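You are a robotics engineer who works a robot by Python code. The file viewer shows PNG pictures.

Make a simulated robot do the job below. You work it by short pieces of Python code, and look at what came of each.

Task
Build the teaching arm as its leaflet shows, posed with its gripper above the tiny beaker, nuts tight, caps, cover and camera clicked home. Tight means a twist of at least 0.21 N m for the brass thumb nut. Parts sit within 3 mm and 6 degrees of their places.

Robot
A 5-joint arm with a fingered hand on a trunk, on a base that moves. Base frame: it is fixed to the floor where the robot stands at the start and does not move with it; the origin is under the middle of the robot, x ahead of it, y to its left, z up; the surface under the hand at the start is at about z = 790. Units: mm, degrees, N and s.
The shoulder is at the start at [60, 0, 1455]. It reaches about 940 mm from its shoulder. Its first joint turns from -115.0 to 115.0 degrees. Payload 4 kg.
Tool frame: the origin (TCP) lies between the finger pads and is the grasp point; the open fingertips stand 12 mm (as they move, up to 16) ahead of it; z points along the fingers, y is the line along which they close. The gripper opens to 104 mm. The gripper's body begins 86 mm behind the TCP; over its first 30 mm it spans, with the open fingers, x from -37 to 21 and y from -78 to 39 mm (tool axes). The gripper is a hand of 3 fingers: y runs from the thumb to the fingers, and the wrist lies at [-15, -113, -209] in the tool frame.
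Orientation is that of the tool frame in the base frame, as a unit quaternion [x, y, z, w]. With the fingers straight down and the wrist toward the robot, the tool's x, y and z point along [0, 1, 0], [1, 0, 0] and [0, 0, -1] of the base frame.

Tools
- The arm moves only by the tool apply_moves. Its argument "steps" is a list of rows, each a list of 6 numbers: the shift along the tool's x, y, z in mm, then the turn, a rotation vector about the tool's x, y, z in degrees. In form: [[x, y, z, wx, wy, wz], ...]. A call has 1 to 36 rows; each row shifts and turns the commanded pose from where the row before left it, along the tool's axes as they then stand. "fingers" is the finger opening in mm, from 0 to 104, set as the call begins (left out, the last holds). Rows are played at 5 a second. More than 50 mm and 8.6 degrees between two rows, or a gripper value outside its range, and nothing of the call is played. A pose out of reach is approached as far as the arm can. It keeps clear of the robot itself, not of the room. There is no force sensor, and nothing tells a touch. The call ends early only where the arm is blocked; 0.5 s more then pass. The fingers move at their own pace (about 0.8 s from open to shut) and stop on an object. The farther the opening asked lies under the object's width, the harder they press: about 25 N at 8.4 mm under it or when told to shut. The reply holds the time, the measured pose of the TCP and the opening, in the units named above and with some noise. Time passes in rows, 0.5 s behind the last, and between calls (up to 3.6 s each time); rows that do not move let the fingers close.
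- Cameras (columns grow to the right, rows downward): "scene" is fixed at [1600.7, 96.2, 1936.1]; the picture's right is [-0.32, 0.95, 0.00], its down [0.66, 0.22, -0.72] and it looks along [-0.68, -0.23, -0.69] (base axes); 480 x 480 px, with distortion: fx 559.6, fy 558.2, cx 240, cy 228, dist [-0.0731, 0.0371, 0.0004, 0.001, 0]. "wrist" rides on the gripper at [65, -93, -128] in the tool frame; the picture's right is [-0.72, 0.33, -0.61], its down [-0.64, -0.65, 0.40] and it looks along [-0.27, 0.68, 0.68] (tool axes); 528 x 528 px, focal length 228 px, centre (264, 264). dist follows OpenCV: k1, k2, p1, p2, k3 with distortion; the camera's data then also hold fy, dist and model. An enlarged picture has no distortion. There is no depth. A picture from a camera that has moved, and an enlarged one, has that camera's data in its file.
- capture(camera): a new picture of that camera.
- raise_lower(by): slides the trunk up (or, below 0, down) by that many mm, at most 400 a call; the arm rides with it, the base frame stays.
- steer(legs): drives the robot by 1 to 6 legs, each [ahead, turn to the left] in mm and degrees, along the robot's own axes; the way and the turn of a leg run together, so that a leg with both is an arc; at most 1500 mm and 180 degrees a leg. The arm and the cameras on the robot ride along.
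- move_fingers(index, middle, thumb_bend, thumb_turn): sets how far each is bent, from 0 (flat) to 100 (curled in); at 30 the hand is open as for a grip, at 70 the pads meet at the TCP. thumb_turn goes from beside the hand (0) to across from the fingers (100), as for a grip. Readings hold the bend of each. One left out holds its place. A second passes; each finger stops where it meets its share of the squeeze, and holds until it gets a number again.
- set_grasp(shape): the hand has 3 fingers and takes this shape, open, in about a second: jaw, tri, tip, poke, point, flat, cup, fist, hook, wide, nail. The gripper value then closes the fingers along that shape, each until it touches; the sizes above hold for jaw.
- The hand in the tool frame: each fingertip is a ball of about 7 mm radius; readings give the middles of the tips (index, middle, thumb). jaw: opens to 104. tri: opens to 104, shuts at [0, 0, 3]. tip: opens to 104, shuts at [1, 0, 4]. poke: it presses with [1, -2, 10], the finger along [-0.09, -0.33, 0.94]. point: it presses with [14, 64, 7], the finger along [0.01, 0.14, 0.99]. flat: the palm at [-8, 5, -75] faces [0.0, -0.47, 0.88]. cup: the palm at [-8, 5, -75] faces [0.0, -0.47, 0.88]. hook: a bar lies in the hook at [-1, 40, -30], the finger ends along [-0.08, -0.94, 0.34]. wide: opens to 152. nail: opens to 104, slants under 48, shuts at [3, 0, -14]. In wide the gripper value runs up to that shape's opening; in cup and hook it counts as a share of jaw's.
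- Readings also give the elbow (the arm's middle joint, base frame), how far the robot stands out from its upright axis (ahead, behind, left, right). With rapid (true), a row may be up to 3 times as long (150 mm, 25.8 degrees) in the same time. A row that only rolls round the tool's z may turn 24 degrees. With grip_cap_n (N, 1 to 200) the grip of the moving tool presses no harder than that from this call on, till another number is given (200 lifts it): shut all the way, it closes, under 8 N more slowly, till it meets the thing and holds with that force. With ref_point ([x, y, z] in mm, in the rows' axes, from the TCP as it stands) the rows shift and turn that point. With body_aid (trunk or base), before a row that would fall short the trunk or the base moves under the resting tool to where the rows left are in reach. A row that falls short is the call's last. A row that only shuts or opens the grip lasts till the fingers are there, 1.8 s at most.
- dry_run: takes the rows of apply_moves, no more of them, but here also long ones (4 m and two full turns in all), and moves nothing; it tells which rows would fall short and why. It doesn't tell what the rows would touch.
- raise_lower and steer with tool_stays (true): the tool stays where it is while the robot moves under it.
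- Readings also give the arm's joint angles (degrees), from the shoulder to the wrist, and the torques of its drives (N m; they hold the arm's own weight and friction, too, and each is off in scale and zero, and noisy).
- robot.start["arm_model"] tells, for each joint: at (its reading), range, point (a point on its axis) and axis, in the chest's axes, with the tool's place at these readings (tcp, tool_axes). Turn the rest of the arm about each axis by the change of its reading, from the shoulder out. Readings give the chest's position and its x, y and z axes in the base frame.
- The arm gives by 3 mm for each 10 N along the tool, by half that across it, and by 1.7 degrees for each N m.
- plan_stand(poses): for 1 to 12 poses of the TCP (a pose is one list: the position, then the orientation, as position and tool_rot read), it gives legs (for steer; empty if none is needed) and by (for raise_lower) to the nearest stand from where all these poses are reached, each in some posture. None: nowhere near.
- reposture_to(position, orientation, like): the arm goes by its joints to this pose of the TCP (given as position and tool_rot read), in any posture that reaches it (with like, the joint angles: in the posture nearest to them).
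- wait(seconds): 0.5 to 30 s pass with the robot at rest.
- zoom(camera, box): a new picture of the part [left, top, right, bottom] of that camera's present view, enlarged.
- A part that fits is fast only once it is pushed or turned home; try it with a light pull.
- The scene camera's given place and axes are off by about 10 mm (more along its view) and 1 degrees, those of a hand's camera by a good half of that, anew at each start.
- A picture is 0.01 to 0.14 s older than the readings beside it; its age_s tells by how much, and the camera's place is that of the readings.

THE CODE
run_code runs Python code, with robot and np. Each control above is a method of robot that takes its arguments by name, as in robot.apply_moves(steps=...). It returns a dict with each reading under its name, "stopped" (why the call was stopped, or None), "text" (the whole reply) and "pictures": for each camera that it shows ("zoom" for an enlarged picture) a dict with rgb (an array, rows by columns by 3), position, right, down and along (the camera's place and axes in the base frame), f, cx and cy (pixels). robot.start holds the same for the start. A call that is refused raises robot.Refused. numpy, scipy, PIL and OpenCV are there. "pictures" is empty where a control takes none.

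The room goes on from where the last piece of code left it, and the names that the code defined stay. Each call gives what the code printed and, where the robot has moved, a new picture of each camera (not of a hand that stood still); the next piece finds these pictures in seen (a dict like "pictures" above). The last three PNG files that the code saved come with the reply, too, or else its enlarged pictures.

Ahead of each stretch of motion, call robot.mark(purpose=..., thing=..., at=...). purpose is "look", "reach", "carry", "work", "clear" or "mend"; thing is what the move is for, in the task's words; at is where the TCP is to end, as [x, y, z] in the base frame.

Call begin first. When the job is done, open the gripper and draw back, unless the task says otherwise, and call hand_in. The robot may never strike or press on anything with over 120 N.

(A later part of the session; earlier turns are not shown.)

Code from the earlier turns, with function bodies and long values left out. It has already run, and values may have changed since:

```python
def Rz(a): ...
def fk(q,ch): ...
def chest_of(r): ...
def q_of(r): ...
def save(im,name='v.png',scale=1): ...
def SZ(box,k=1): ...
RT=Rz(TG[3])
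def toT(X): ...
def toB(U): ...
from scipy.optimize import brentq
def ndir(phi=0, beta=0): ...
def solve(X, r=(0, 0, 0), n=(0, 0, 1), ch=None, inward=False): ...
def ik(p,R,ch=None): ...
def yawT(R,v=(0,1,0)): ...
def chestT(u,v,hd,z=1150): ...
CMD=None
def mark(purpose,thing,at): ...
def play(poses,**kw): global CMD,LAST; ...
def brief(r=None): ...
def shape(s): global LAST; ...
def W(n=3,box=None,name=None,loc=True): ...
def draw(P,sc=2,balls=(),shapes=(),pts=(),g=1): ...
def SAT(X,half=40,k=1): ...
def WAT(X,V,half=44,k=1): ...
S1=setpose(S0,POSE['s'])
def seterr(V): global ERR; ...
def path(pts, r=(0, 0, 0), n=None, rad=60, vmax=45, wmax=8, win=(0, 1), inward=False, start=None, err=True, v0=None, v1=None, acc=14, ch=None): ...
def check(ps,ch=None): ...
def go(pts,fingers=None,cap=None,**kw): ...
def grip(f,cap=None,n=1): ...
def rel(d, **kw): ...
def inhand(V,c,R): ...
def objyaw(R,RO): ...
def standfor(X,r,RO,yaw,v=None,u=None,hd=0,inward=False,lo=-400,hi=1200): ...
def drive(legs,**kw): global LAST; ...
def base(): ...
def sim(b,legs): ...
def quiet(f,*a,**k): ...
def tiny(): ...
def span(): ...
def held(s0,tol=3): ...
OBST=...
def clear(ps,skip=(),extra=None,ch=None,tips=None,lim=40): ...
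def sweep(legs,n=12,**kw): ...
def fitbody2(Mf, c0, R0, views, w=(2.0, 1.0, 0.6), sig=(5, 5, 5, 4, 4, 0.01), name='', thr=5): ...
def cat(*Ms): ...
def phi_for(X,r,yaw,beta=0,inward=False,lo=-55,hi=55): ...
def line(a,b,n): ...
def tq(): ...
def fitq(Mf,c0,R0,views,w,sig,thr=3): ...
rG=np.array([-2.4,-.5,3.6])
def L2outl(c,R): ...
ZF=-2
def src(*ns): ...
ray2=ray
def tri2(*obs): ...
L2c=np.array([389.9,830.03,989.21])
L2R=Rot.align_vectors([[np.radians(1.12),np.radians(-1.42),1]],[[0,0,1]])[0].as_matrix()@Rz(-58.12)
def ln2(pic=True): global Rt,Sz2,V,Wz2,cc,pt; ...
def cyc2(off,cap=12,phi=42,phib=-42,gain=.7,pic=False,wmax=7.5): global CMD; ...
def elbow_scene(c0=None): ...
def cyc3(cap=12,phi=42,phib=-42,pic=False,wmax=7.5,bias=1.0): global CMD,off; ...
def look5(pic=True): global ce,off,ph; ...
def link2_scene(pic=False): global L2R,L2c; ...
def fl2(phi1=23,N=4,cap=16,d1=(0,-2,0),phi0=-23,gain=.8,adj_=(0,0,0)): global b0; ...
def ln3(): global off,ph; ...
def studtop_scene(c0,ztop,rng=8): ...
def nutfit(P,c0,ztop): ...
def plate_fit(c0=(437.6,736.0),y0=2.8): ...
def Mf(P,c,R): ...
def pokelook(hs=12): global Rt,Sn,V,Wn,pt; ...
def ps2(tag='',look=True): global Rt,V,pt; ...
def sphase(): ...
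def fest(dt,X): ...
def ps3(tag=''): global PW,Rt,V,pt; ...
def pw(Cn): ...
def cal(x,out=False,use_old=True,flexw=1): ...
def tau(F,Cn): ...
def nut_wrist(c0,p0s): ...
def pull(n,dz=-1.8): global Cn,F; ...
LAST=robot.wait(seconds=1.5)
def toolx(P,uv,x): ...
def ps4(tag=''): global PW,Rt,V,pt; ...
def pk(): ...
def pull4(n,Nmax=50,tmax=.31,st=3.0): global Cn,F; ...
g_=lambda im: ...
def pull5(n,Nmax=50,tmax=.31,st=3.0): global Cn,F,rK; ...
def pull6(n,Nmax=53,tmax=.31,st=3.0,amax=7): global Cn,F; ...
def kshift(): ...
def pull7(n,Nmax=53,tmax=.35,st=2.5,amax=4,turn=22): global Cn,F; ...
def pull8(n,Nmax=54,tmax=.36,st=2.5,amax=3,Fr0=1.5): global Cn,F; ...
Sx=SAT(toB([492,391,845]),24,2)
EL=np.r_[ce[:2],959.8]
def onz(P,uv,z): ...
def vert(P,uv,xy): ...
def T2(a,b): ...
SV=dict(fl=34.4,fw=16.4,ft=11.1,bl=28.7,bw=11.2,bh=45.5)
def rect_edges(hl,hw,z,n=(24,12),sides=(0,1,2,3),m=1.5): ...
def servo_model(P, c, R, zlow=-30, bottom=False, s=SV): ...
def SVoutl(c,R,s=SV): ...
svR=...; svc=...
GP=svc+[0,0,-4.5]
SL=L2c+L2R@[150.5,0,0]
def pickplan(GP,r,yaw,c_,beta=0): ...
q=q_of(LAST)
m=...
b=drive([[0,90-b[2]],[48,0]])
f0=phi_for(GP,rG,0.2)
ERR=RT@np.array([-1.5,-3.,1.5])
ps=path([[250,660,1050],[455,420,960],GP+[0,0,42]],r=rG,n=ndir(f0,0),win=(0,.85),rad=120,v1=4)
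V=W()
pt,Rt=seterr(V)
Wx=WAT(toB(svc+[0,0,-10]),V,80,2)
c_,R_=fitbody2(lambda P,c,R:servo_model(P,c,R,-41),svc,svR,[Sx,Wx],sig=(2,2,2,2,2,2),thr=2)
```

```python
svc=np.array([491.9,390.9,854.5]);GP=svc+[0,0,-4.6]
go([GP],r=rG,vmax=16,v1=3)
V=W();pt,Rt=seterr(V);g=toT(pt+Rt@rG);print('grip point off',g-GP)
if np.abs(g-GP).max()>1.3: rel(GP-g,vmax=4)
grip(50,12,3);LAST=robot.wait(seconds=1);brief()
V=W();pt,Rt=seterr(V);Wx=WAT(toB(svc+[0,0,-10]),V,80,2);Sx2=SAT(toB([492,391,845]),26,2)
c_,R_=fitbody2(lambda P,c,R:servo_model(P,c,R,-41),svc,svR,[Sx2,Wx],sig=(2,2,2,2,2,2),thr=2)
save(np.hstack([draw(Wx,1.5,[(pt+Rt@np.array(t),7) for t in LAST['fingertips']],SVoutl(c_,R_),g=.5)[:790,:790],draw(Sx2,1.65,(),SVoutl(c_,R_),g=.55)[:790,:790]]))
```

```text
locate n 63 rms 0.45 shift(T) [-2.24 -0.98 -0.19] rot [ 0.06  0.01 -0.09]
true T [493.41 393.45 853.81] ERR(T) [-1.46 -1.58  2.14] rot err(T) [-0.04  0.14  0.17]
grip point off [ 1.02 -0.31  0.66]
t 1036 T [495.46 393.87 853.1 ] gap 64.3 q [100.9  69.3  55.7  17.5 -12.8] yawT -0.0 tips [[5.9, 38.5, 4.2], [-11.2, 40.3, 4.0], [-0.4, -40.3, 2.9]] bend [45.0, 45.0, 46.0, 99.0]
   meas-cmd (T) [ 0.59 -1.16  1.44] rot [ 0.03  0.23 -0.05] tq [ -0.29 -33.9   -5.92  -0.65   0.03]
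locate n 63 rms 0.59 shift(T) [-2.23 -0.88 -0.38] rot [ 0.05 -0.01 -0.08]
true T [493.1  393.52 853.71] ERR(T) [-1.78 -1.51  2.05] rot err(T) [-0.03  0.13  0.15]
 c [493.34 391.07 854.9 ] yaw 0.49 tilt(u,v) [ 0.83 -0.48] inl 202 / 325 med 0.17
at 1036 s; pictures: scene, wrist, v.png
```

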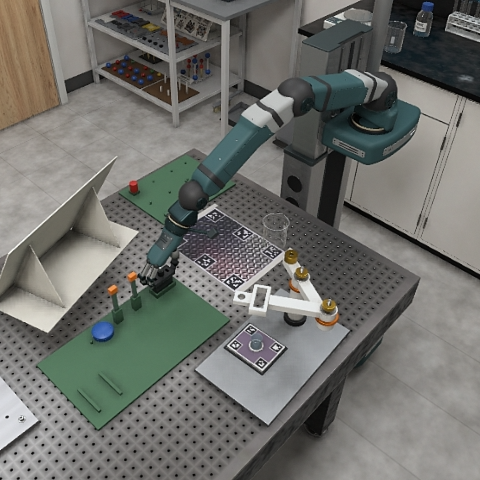

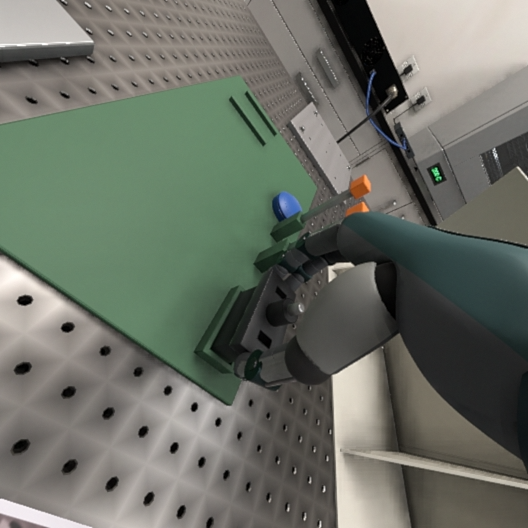

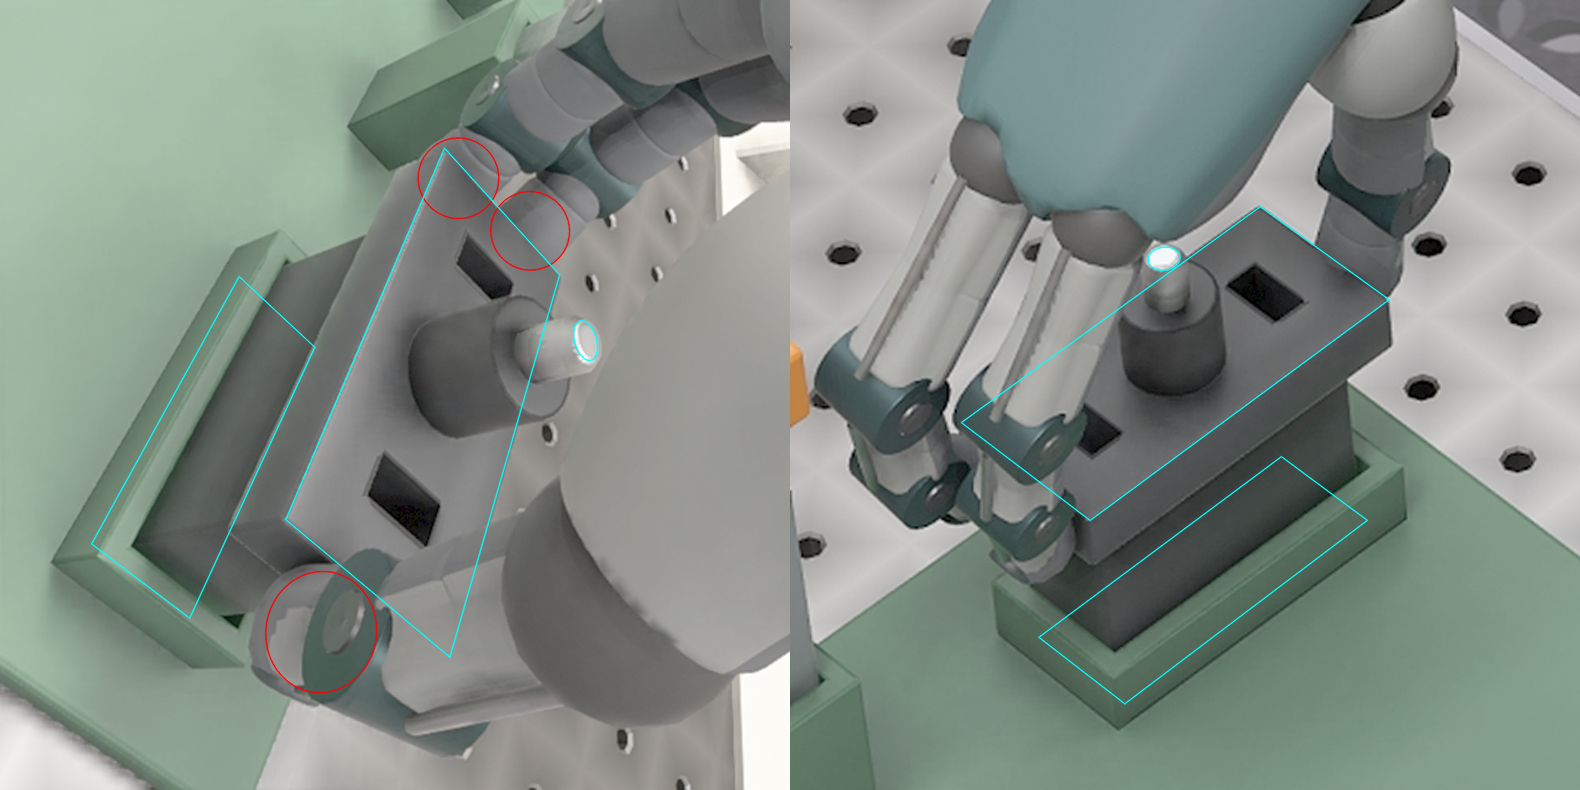

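```python
mark('carry','servo',toB(SL+[0,0,9]))
s0=span()
rel([[-1,0,8],[-1,0,22],[-6,4,70]],vmax=18,v0=4,rad=10);brief()
def svfit(c0,R0,half=80,sh=26,sig=(3,3,3,4,4,4),scene=True):
    global Wx,Sx2
    Wx=WAT(toB(c0+[0,0,-15]),V,half,2);Sx2=SAT(toB(c0+[0,0,-15]),sh,2)
    Mf=lambda P,c,R:servo_model(P,c,R,-54,bottom=True)
    c,R=c0,R0
    for w in((3,2,1),(1,.5)): c,R,n,m=fitq(Mf,c,R,[Sx2,Wx] if scene else [Wx],w,sig,thr=2)
    print('servo',c,'yaw %.2f'%np.degrees(np.arctan2(R[1,0],R[0,0])),'tilt',np.degrees(R[:2,2]),n,m);return c,R
def svpic(c,R,extra=[]): save(np.hstack([draw(Wx,1.5,(),SVoutl(c,R)+extra,g=.5)[:790,:790],draw(Sx2,1.65,(),SVoutl(c,R)+extra,g=.55)[:790,:790]]))
rS,RS=inhand(V,c_,R_);print(rS)
V=W();pt,Rt=seterr(V);c_,R_=svfit(toT(pt+Rt@rS),RT.T@Rt@RS);rS,RS=inhand(V,c_,R_);print(rS);svpic(c_,R_)
```

```text
t 1038 T [488.66 398.77 922.9 ] gap 63.4 q [100.7  60.3  61.   21.1 -12.7] yawT 0.2 tips [[5.9, 38.5, 4.2], [-11.2, 40.3, 4.0], [1.1, -39.4, 3.3]] bend [45.0, 45.0, 46.0, 99.0]
   meas-cmd (T) [-0.22 -0.26  1.24] rot [-0.13  0.22 -0.03] tq [ -0.27 -33.14  -6.84  -0.58  -0.01]
[-2.59  0.23 -0.85]
locate n 116 rms 0.33 shift(T) [-2.85 -0.16  0.64] rot [-0.02 -0.02 -0.04]
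true T [486.92 397.49 924.59] ERR(T) [-1.95 -1.54  2.93] rot err(T) [0.08 0.12 0.  ]
servo [487.06 394.93 925.7 ] yaw -0.27 tilt [0.3  0.03] 253 360
[-2.68  0.12 -0.76]
at 1038 s; pictures: scene, wrist, v.png
```

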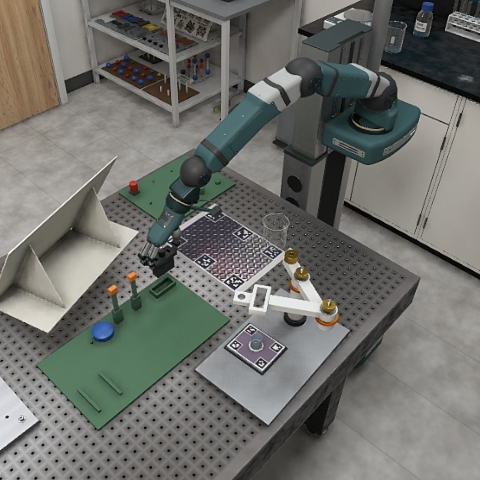

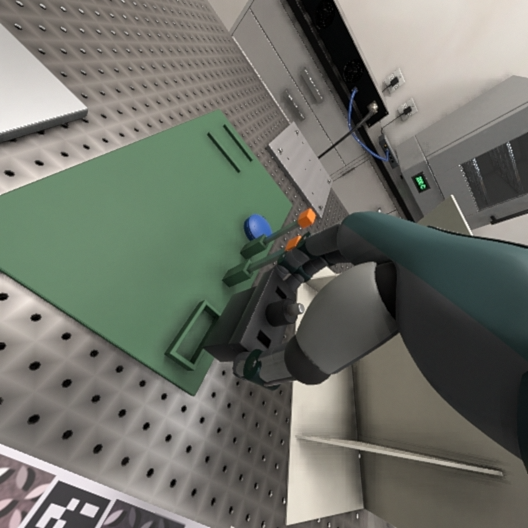

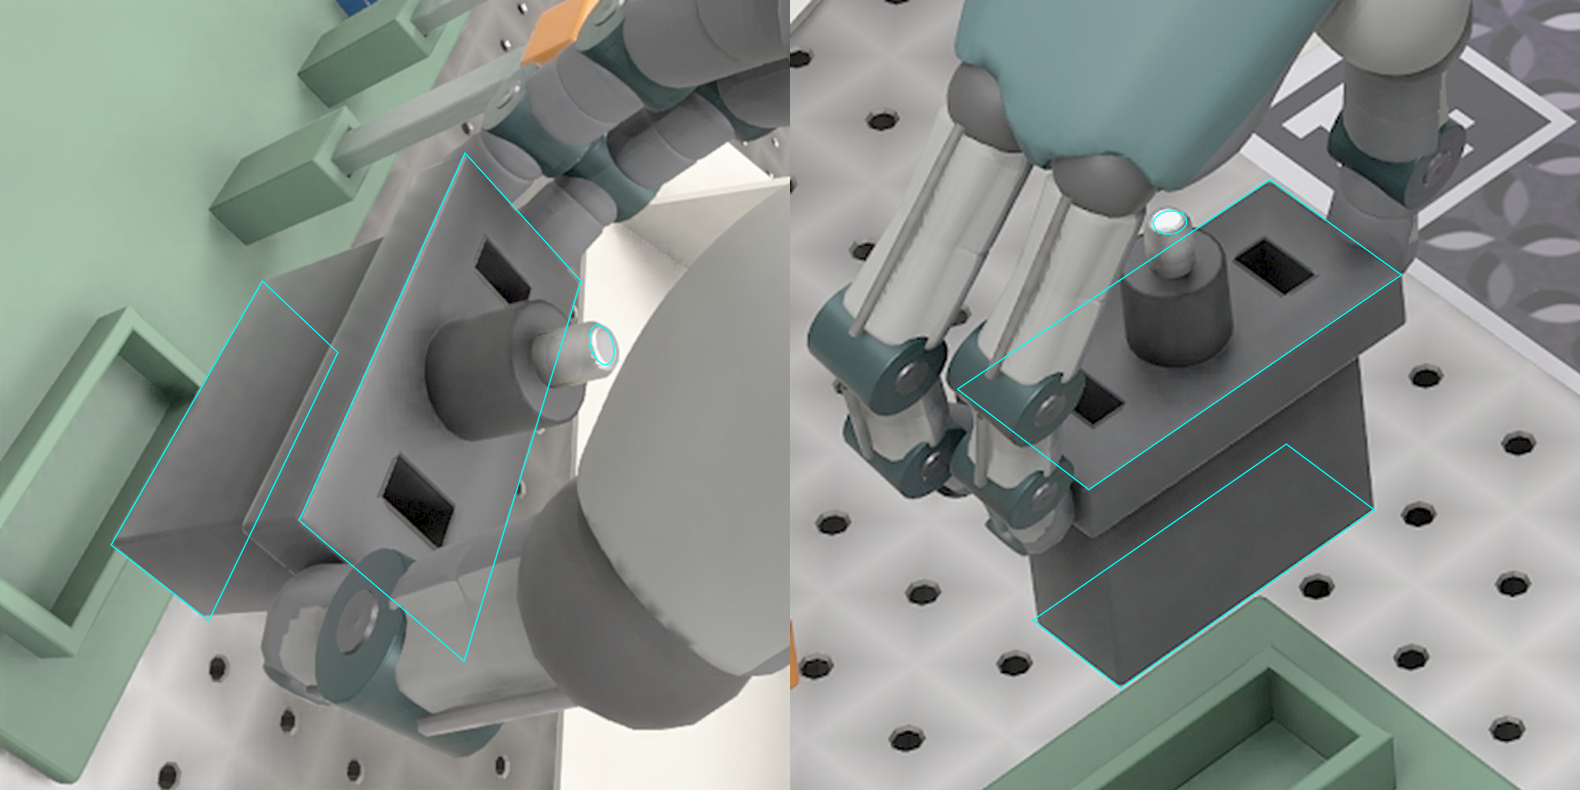

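```python
b=base();nS=-RS[:,2];YS=np.degrees(np.arctan2(L2R[1,0],L2R[0,0]))+90
SL=L2c+L2R@[150.5,0,0];print(SL,YS)
def placeback(X,r,RO,yaw,b):
    def f(a):
        g=sim(b,[[a,0]]);return (objyaw(solve(toB(X)-ERR,r,-RO[:,2],chestT(*g))[1],RO)-yaw+180)%360-180
    return brentq(f,-300,300)
a=placeback(SL+[0,0,9],rS,RS,YS,b);print('back',a)
Sf=SZ([0,140,200,340],2)
for uv in((140,230),(50,332)):
    o,d=ray2(S1,uv);o=toT(o);d=RT.T@d;print('stand foot',o+d*(792-o[2])/d[2])
SVX=[[*(rS+RS@[x,0,z]),rr] for x in(-18,0,18) for z,rr in((-6,18),(-28,14),(-46,13))]
sweep([[a,0]],extra=SVX,skip=('servo','servoL','servoR'))
save(draw(Sf,2))
```

```text
[465.27 698.53 991.7 ] 31.722563245905377
back -120.32827853381377
stand foot [379.41 163.11 792.  ]
stand foot [775.14 291.26 792.  ]
sweep clearance 35 at [-252.99  459.18   90.89] end [-251.11  338.87   90.89]
at 1038 s; pictures: v.png
```

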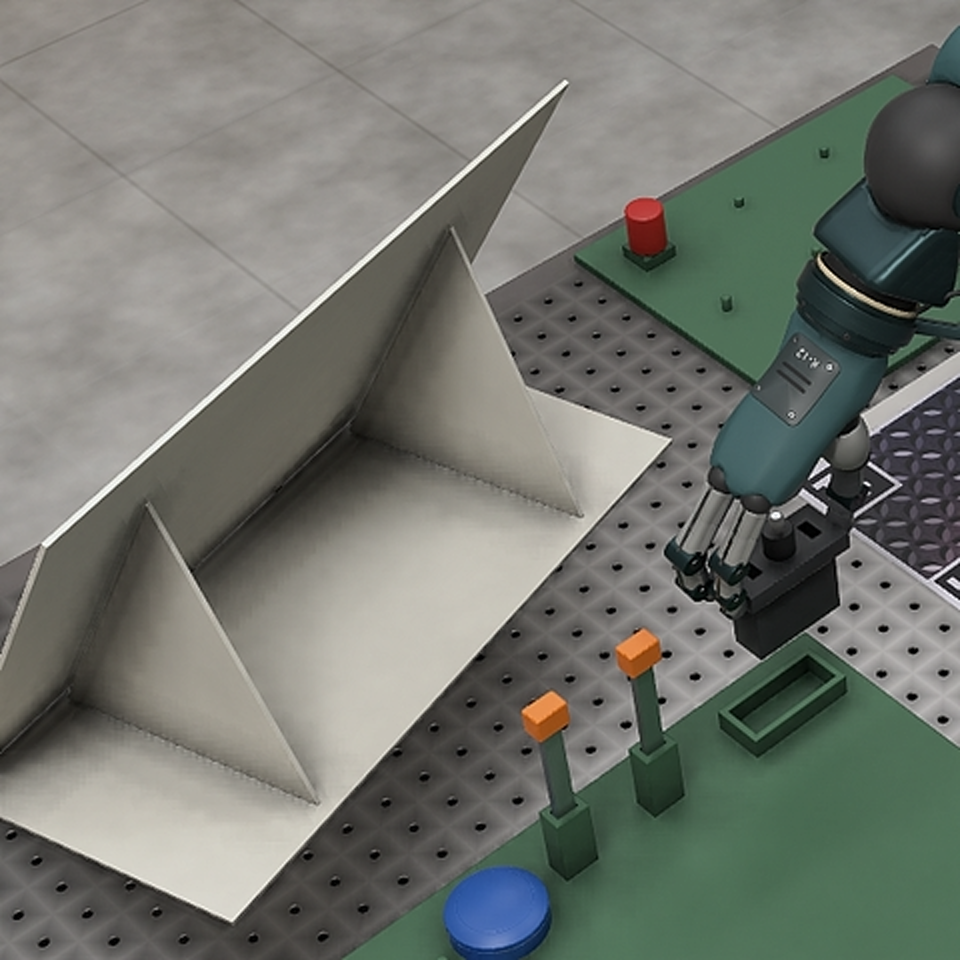

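```python
b=drive([[a,0]]);held(s0,4)
FT=SL[2]+ZF;print('frame top',FT,ZF,'remaining',placeback(SL+[0,0,9],rS,RS,YS,b))
HV=np.r_[SL[:2],FT+56.6+14]
X0=toT(CMD[0]+ERR+CMD[1]@rS)
ps=path([[X0[0]-10,X0[1]+60,1020],np.r_[SL[:2]+[0,-110],HV[2]+12],HV+[0,0,6],HV],r=rS,n=nS,rad=90,v1=3);check(ps);clear(ps,extra=SVX,skip=('servo','servoL','servoR'))
print('yaw at end',objyaw(ps[-1][1],RS))
tiny()
```

```text
base [-249.31  339.61   90.99] stopped None
frame top 989.7039022517567 -2 remaining -0.04470222184786325
rows 15 q range [ 68.56  46.15  44.56  20.73 -12.62] [100.66  60.34  67.94  40.32 -12.4 ] ok
clear {'L2_90': (39, 15, 40), 'L2_105': (27, 15, 40), 'L2_120': (17, 15, 40), 'L2end': (27, 12, 43), 'L2f-18': (13, 15, 40), 'L2f0': (13, 15, 43), 'L2f18': (13, 15, 43)}
yaw at end 31.654593248944376
at 1039 s; pictures: scene, wrist, none.png
```

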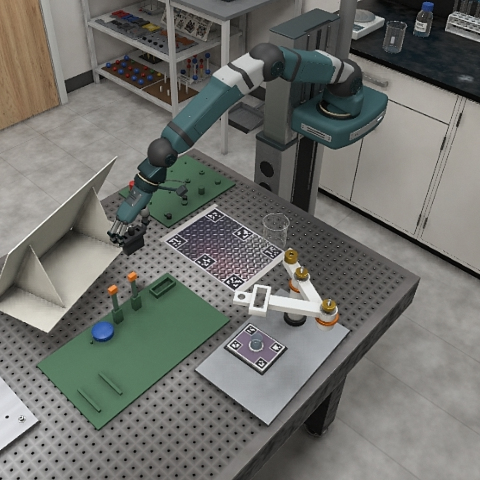

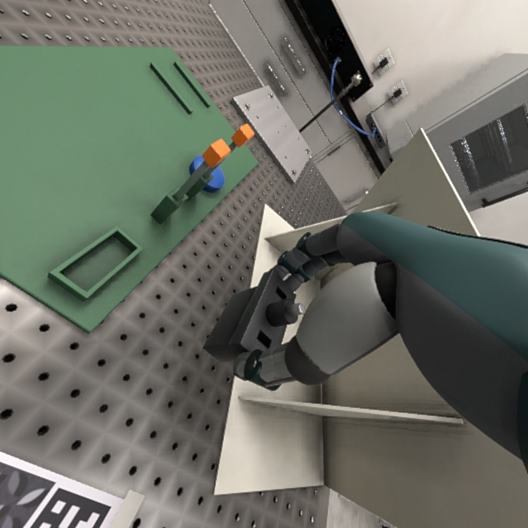

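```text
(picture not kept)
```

```python
Sslot=SAT(toB(SL+[8,-12,-5]),26,2)
V=W();Vb=V;WbarA=WAT(toB([581.5,391,865]),V,62,2);WbarB=WAT(toB([641,391,865]),V,62,2);SbarA=SAT(toB([581.5,391,865]),30,2);SbarB=SAT(toB([641,391,865]),30,2)
Wcov=WAT(toB([693,395,810]),V,30,2);Scov=SAT(toB([693,395,808]),20,2)
play(ps);held(s0,4);brief()
V=W();pt,Rt=seterr(V);c_,R_=svfit(toT(pt+Rt@rS),RT.T@Rt@RS,half=90,sh=32);rS,RS=inhand(V,c_,R_);print(rS)
Wl=WAT(toB(SL+[0,0,5]),V,70,2)
save(np.hstack([draw(Wl,1.5,(),SVoutl(c_,R_)+L2outl(L2c,L2R),g=.6)[:790,:790],draw(Sslot,1.65,(),L2outl(L2c,L2R),g=1)[:790,:790]]))
```

```text
locate n 103 rms 0.50 shift(T) [-1.15  0.11  0.22] rot [-0.02 -0.17  0.06]
t 1043 T [ 467.37  702.37 1056.9 ] gap 63.7 q [ 68.5  57.4  44.6  40.  -12.2] yawT 32.1 tips [[5.9, 38.5, 4.2], [-11.2, 40.3, 4.0], [0.0, -39.6, 3.3]] bend [45.0, 45.0, 46.0, 99.0]
   meas-cmd (T) [1.6  0.2  0.63] rot [ 0.07 -0.11 -0.09] tq [ -0.29 -34.71  -6.97  -0.74  -0.01]
locate n 77 rms 0.20 shift(T) [-2.89 -2.38 -0.15] rot [ 0.02  0.03 -0.09]
true T [ 463.76  700.64 1055.89] ERR(T) [-2.   -1.54 -0.38] rot err(T) [ 0.24 -0.15 -0.1 ]
servo [ 466.05  698.03 1056.7 ] yaw 31.93 tilt [ 0.32 -0.52] 182 285
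[-3.5   0.56 -0.36]
at 1043 s; pictures: scene, wrist, v.png
```

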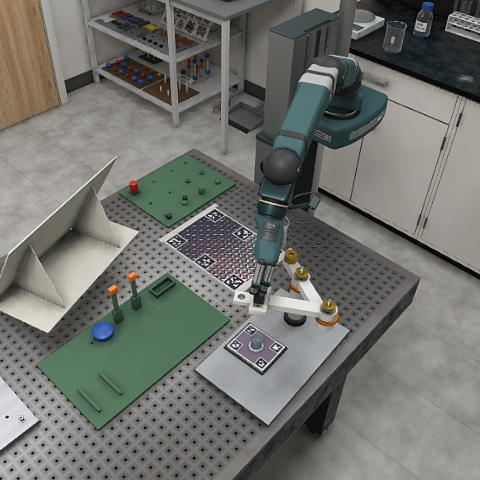

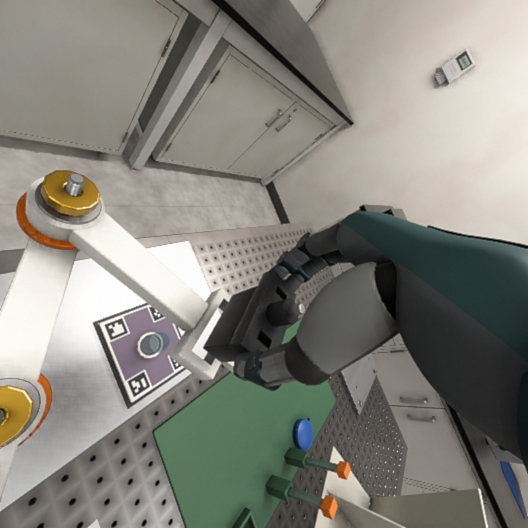

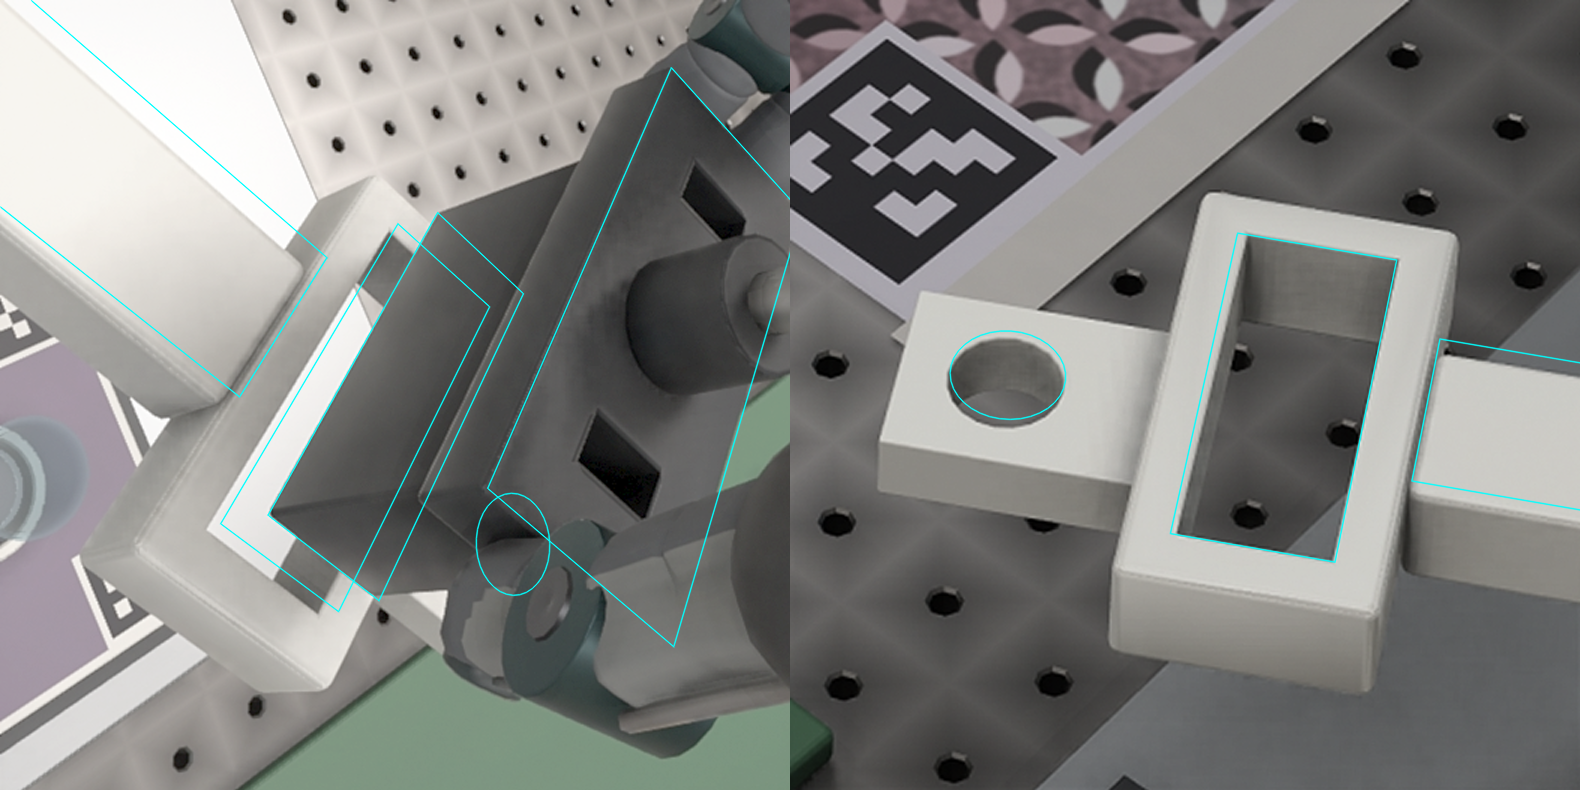

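```python
def T3(a,b): 
    X,e=tri2((Sslot,(np.array(a)-[790,0])/1.65),(Wl,np.array(b)/1.5));return X,e
A_=T3((1335,561),(392,232));B_=T3((1398,260),(207,530));C_=T3((1246,235),(319,613));print(A_,B_,C_)
print('len',np.linalg.norm(A_[0]-B_[0]),'wid',np.linalg.norm(C_[0]-B_[0]),'yaw',np.degrees(np.arctan2(*(A_[0]-B_[0])[1::-1])),'centre',(A_[0]+C_[0])/2)
print('outer',T3((1458,233),(135,552)),T3((1378,612),(376,176)))
SLT=dict(l=29.2,w=11.4)
def slot_model(P,c,R,s=SLT):
    # origin: middle of the slot's top; x along the slot
    return cat(*rect_edges(s['l'],s['w'],0,n=(30,14),m=1))
slc=(A_[0]+C_[0])/2;slR=Rz(31.7)
for w in(11.1,11.3,11.5,11.7):
    for l in(28.9,29.2,29.5):
        r=fitq(lambda P,c,R:slot_model(P,c,R,dict(l=l,w=w)),slc,slR,[Sslot,Wl],(1.2,.7,.4),(2,2,2,.5,.5,2),thr=3);print(w,l,r[0].round(2),'%.2f'%np.degrees(np.arctan2(r[1][1,0],r[1][0,0])),r[2:])
svpic(c_,R_)
```

```text
(array([482.92, 723.14, 988.38]), [0.1, 0.1]) (array([432.9 , 692.9 , 987.88]), [0.31, 0.31]) (array([444.86, 673.62, 987.96]), [0.41, 0.41])
len 58.44677159879211 wid 22.68771870356798 yaw 31.155248367233483 centre [463.89 698.38 988.17]
outer (array([422.28, 695.3 , 987.29]), [0.04, 0.04]) (array([485.  , 733.28, 987.33]), [0.08, 0.08])
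11.1 28.9 [463.41 698.22 987.64] 31.10 (81, 102)
11.1 29.2 [463.68 698.39 988.05] 31.09 (80, 87)
11.1 29.5 [463.94 698.54 988.43] 31.12 (74, 87)
11.3 28.9 [463.57 697.98 987.68] 31.06 (106, 124)
11.3 29.2 [463.83 698.15 988.08] 31.13 (106, 110)
11.3 29.5 [464.07 698.32 988.44] 31.17 (103, 104)
11.5 28.9 [463.51 698.08 987.62] 30.88 (112, 132)
11.5 29.2 [463.77 698.28 988.03] 31.05 (100, 136)
11.5 29.5 [464.   698.42 988.38] 31.11 (88, 130)
11.7 28.9 [463.45 698.2  987.72] 30.95 (102, 103)
11.7 29.2 [463.67 698.41 988.09] 31.07 (106, 106)
11.7 29.5 [463.87 698.63 988.43] 31.22 (101, 102)
at 1043 s; pictures: v.png
```

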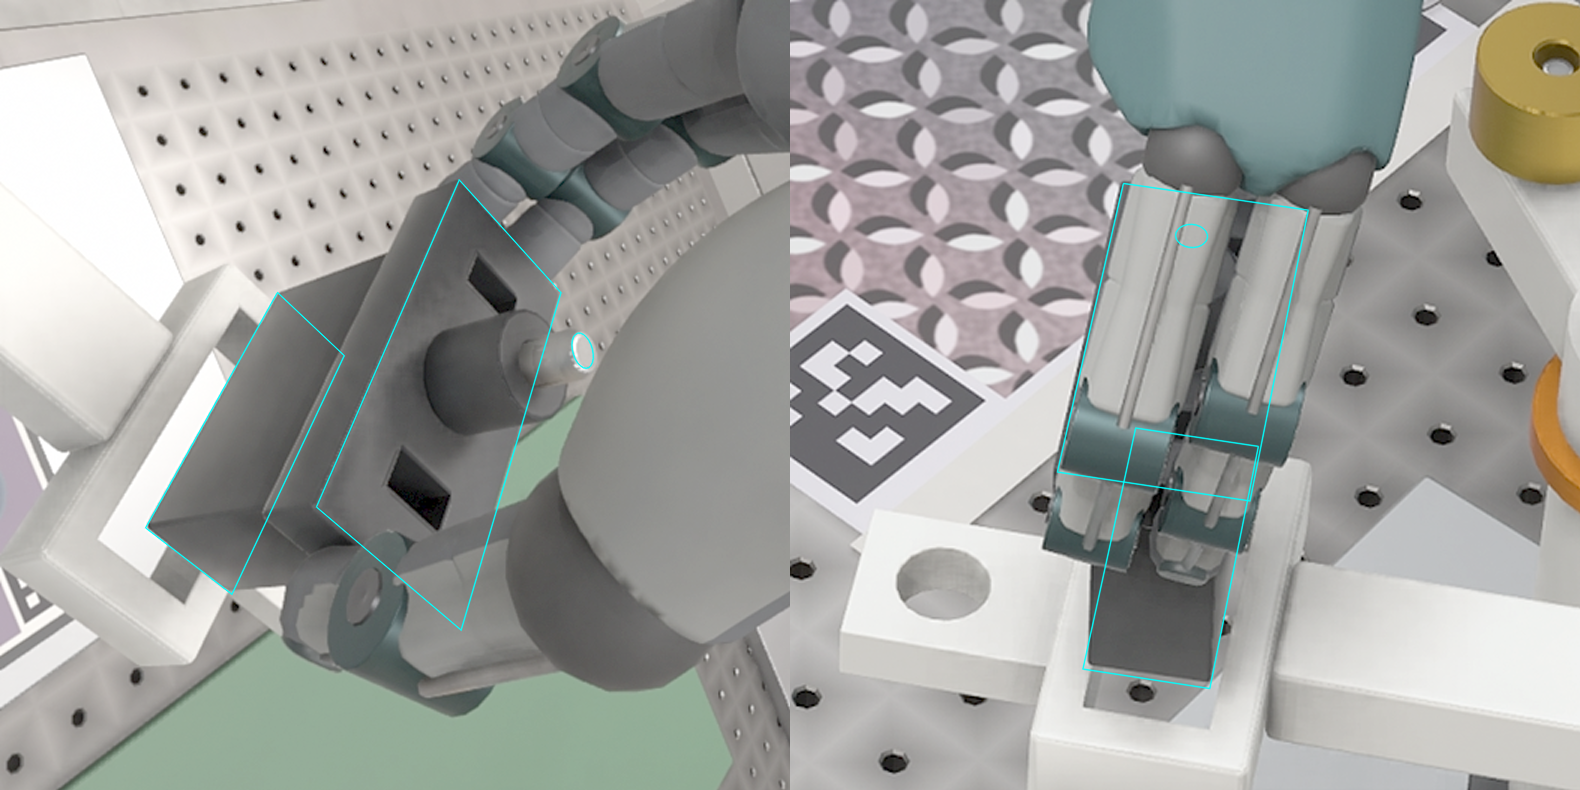

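```python
SLT=dict(l=29.2,w=11.35)
slc,slR,n,m=fitq(lambda P,c,R:slot_model(P,c,R,SLT),np.array([463.8,698.2,988.1]),Rz(31.1),[Sslot,Wl],(.8,.5,.4),(2,2,2,.3,.3,2));print(slc,np.degrees(np.arctan2(slR[1,0],slR[0,0])),n,m)
X,e=tri2((Sx2,(np.array((1213,681))-[790,0])/1.65),(Wx,np.array((278,293))/1.5));print('corner',X,e,'in servo',R_.T@(X-c_))
Wh=WAT(toB(c_+[0,0,-20]),V,90,3)
res=[]
for bw in(10.6,10.85,11.1):
  for bl in(28.5,28.7):
    for bh in(44.4,45,45.6):
        s=dict(SV,bw=bw,bl=bl,bh=bh);r=fitq(lambda P,c,R:servo_model(P,c,R,-53,bottom=True,s=s),c_,R_,[Wh,Sx2],(1.2,.7,.4),(3,3,3,3,3,3),thr=2);res.append((r[2],bw,bl,bh,r))
for n,bw,bl,bh,r in sorted(res,key=lambda x:-x[0])[:8]: print(n,r[3],bw,bl,bh,r[0].round(2),'yaw %.2f'%np.degrees(np.arctan2(r[1][1,0],r[1][0,0])),np.degrees(r[1][:2,2]).round(2),'foot',(r[0]+r[1]@[0,0,-11.1-bh]).round(2))
tiny()
```

```text
[463.83 698.14 988.08] 31.129819136714968 106 110
corner [ 483.27  723.1  1001.36] [0.0, 0.0] in servo [ 27.89  11.6  -55.48]
223 310 10.6 28.7 45.6 [ 465.93  698.18 1056.74] yaw 31.99 [ 0.48 -0.87] foot [ 465.45  699.04 1000.04]
221 308 10.85 28.5 45.6 [ 465.95  698.16 1056.73] yaw 31.86 [ 0.46 -0.67] foot [ 465.5   698.82 1000.03]
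219 307 10.85 28.7 45.6 [ 465.97  698.18 1056.74] yaw 31.91 [ 0.36 -0.72] foot [ 465.61  698.89 1000.04]
218 304 10.6 28.5 45.6 [ 465.84  698.19 1056.81] yaw 32.09 [ 0.51 -0.78] foot [ 465.34  698.96 1000.11]
213 327 10.85 28.5 44.4 [ 466.12  697.99 1056.55] yaw 31.33 [ 1.13 -1.08] foot [ 465.02  699.04 1001.06]
212 325 10.85 28.5 45 [ 465.87  698.13 1056.82] yaw 31.48 [ 0.83 -0.75] foot [ 465.05  698.86 1000.72]
211 322 10.6 28.5 45 [ 465.69  698.18 1056.95] yaw 31.75 [ 0.89 -0.92] foot [ 464.82  699.08 1000.86]
209 317 10.6 28.7 45 [ 465.84  698.17 1056.87] yaw 31.67 [ 0.86 -0.99] foot [ 464.99  699.14 1000.78]
at 1043 s; pictures: none.png
```

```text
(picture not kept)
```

```python
SV.update(bw=10.85,bl=28.6,bh=44.7)
rel([-.7,-.6,-9.5],vmax=5,v1=2)
def svlook(c0,R0):
    global V,pt,Rt,Wl,Sl,slc_w
    V=W();pt,Rt=seterr(V)
    Wl=WAT(toB(slc+[0,0,12]),V,70,3);Sl=SAT(toB(slc+slR@[24,0,4]),11,2)
    # slot as the wrist camera sees it now
    Mw=lambda P,c,R:cat(line([-27,11.35,0],[27,11.35,0],40),line([-29.2,-10,0],[-29.2,10,0],16),line([29.2,6,0],[29.2,10.5,0],5))
    cw,Rw,n,m=fitq(Mw,slc,slR,[Wl],(1.2,.7,.4),(2,2,.001,.001,.001,1.));print('slot (wrist)',(slR.T@(cw-slc)).round(2),'yaw %.2f'%np.degrees(np.arctan2(Rw[1,0],Rw[0,0])),n,m)
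    Wh=WAT(toB(c0+[0,0,-20]),V,90,3)
    c,R,n,m=fitq(lambda P,c,R:servo_model(P,c,R,-52,bottom=True),c0,R0,[Wh],(2,1,.6,.4),(2,2,.5,2,2,2),thr=2)
    ft=c+R@[0,0,-55.8];print('servo',c.round(2),'yaw %.2f'%np.degrees(np.arctan2(R[1,0],R[0,0])),'tilt',np.degrees(slR.T@R[:,2])[:2].round(2),n,m,'foot - slot (along, across, z)',(slR.T@(ft-cw)).round(2))
    Rr=np.array([[29.2,11.35,0],[-29.2,11.35,0],[-29.2,-11.35,0],[29.2,-11.35,0]])
    save(np.hstack([draw(Wl,790/Wl['rgb'].shape[0],(),SVoutl(c,R)+[('x',toB(cw+Rr@Rw.T))],g=.6)[:790,:790],draw(Sl,1.65,(),SVoutl(c,R)+[('x',toB(slc+Rr@slR.T))],g=.7)[:790,:790]]))
    return c,R
c_,R_=svlook(c_+[-.7,-.6,-9.5],R_)
```

```text
locate n 68 rms 0.19 shift(T) [-3.94 -2.7  -1.99] rot [-0.02  0.06 -0.22]
true T [ 462.7   699.63 1045.59] ERR(T) [-2.36 -1.95 -1.18] rot err(T) [ 0.25 -0.16 -0.18]
slot (wrist) [-0.01  0.65  0.  ] yaw 31.02 58 59
servo [ 464.64  697.35 1046.95] yaw 33.10 tilt [0.5  0.31] 144 186 foot - slot (along, across, z) [-0.25 -2.19  3.06]
at 1044 s; pictures: scene, wrist, v.png
```

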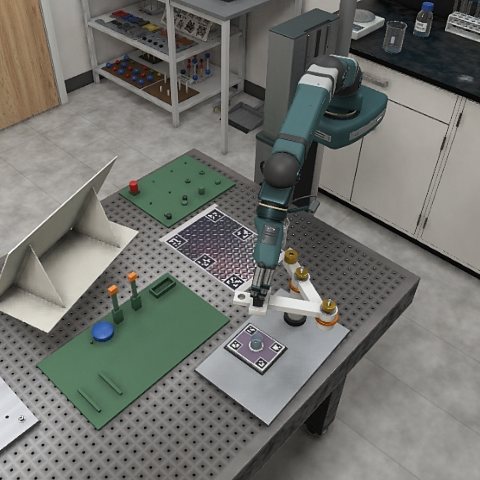

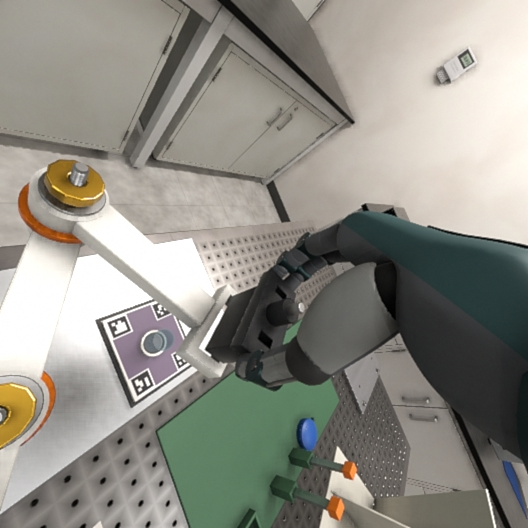

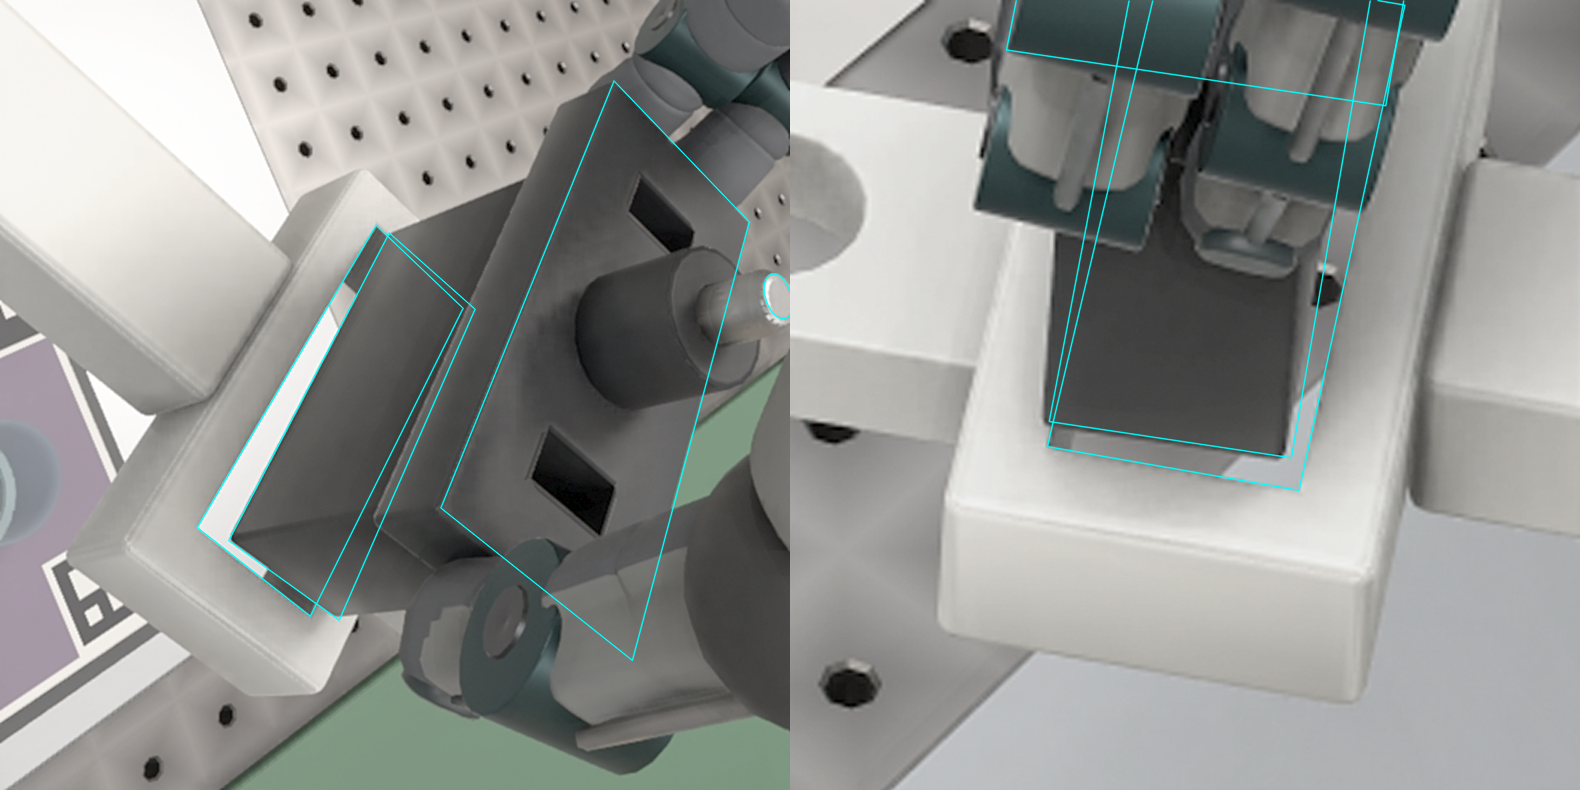

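```python
def svjoint(c0,R0,zl=-55.8):
    s=SV;zb=-s['ft']-s['bh']
    def Mf(P,c,R):
        if P is Sl: return cat(line([s['bl'],s['bw'],max(zb,zl)+1],[s['bl'],s['bw'],-34],30),line([s['bl'],-s['bw'],max(zb,zl)+1],[s['bl'],-s['bw'],-34],30),line([s['bl'],-9.5,zb],[s['bl'],9.5,zb],30))
        return servo_model(P,c,R,-52,bottom=True)
    Wh=WAT(toB(c0+[0,0,-20]),V,90,3)
    c,R,n,m=fitq(Mf,c0,R0,[Wh,Sl],(1.2,.8,.5,.4),(2,2,2,2,2,2),thr=2)
    ft=c+R@[0,0,zb];print('joint',c.round(2),'yaw %.2f'%np.degrees(np.arctan2(R[1,0],R[0,0])),'tilt',np.degrees(slR.T@R[:,2])[:2].round(2),n,m,'foot - slot',(slR.T@(ft-slc)).round(2));return c,R
for bh in(44.2,44.7,45.2,45.7):
    SV['bh']=bh;svjoint(c_,R_)
SV['bh']=44.7
tiny()
```

```text
joint [ 465.26  697.19 1046.39] yaw 32.36 tilt [ 0.46 -0.01] 209 263 foot - slot [ 0.24 -1.69  3.  ]
joint [ 465.08  697.23 1046.64] yaw 32.35 tilt [0.53 0.14] 213 265 foot - slot [ 0.02 -1.72  2.75]
joint [ 464.85  697.2  1046.9 ] yaw 32.48 tilt [0.4  0.37] 207 260 foot - slot [-0.07 -1.85  2.52]
joint [ 464.64  697.16 1047.04] yaw 32.76 tilt [0.58 0.69] 195 261 foot - slot [-0.45 -2.08  2.16]
at 1044 s; pictures: none.png
```

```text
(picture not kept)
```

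```python
c_,R_=svjoint(c_,R_);rS,RS=inhand(V,c_,R_);rF=rS+RS@[0,0,-55.8]
p0,R0=CMD;n0=R0.T@[0,0,-1.];ph0=np.degrees(np.arctan2(-n0[0],n0[2]));be0=np.degrees(np.arcsin(n0[1]));print(ph0,be0)
p1,R1=solve(p0+R0@rF+RT@(slR@[0,1.9,0]),rF,ndir(ph0+1.1,be0-.3))
play([CMD,(p1,R1)])
c_,R_=svlook(toT(p1+ERR+R1@rS),RT.T@R1@R0.T@RT@R_);c_,R_=svjoint(c_,R_)
```

```text
joint [ 465.08  697.22 1046.63] yaw 32.37 tilt [0.52 0.15] 214 262 foot - slot [ 0.03 -1.73  2.75]
-7.585481915718302 -0.1865135869439209
locate n 75 rms 0.26 shift(T) [-2.68 -2.69 -1.61] rot [-0.03 -0.01 -0.12]
true T [ 461.98  700.16 1045.74] ERR(T) [-2.48 -2.03 -1.08] rot err(T) [ 0.16 -0.31 -0.02]
slot (wrist) [-0.06 -0.88 -0.  ] yaw 30.39 56 56
servo [ 463.48  698.33 1046.76] yaw 30.26 tilt [-0.08 -0.73] 140 185 foot - slot (along, across, z) [-0.12  1.78  2.88]
joint [ 463.61  698.33 1046.59] yaw 29.78 tilt [-0.14 -0.61] 215 263 foot - slot [-0.02  0.72  2.71]
at 1044 s; pictures: scene, wrist, v.png
```

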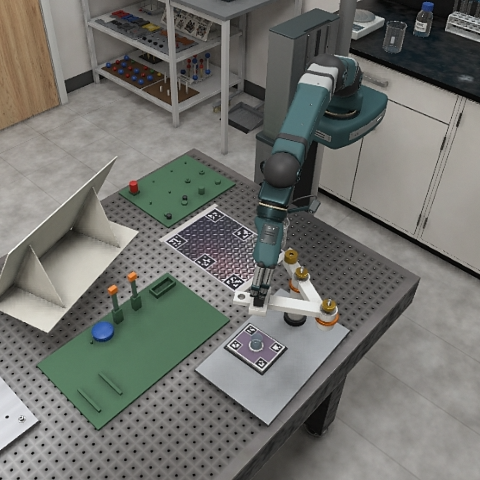

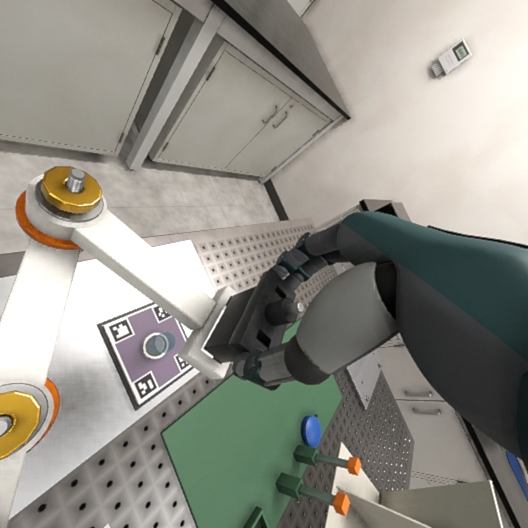

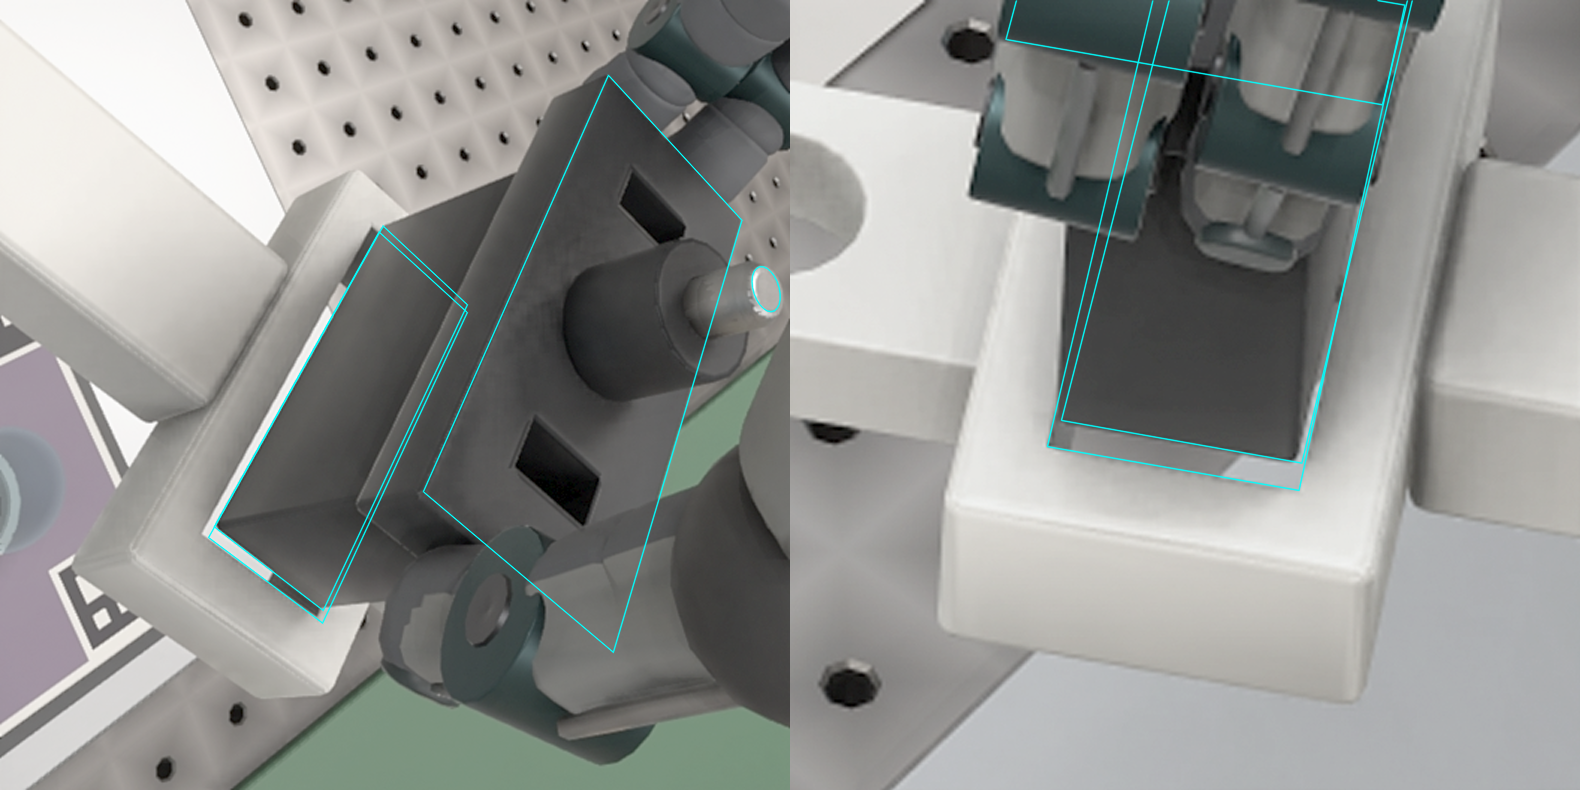

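```python
b0,sd,_=tq(),None,None
rel([0,0,-6.5],vmax=2.5,v0=2,v1=2);brief();print('dtq',tq()-b0)
V=W();pt,Rt=seterr(V)
Wl=WAT(toB(slc+[0,0,12]),V,70,3);Sl=SAT(toB(slc+slR@[24,0,4]),11,2)
c_,R_=fitq(lambda P,c,R:servo_model(P,c,R,-47),c_+[0,0,-6],R_,[WAT(toB(c_+[0,0,-20]),V,90,3)],(2,1,.6,.4),(2,2,2,2,2,2),thr=2)[:2]
print(c_,np.degrees(np.arctan2(R_[1,0],R_[0,0])),np.degrees(slR.T@R_[:,2])[:2],'in hand',inhand(V,c_,R_)[0],rS)
save(np.hstack([draw(Wl,790/Wl['rgb'].shape[0],g=.6)[:790,:790],draw(Sl,1.65,g=.7)[:790,:790]]))
```

```text
t 1045 T [ 463.02  701.58 1042.9 ] gap 62.3 q [ 68.6  57.2  47.2  37.2 -10.6] yawT 30.7 tips [[5.9, 38.1, 3.5], [-11.0, 39.5, 4.8], [0.3, -39.8, 3.3]] bend [46.0, 46.0, 47.0, 99.0]
   meas-cmd (T) [-1.43 -0.61  2.57] rot [ 0.21 -0.16 -0.11] tq [ -0.44 -27.54  -4.61  -0.07   0.01]
dtq [-0.5   6.72  1.56  0.67 -0.03]
locate n 73 rms 0.18 shift(T) [-3.8  -1.92 -1.28] rot [ 0.08  0.02 -0.11]
true T [ 462.47  700.06 1042.61] ERR(T) [-1.99 -2.14  2.28] rot err(T) [ 0.15 -0.37  0.  ]
[ 461.74  698.12 1043.22] 29.184056849444097 [-2.58 -0.08] in hand [-1.36 -1.61 -0.49] [-3.41  0.74 -0.61]
at 1045 s; pictures: scene, wrist, v.png
```

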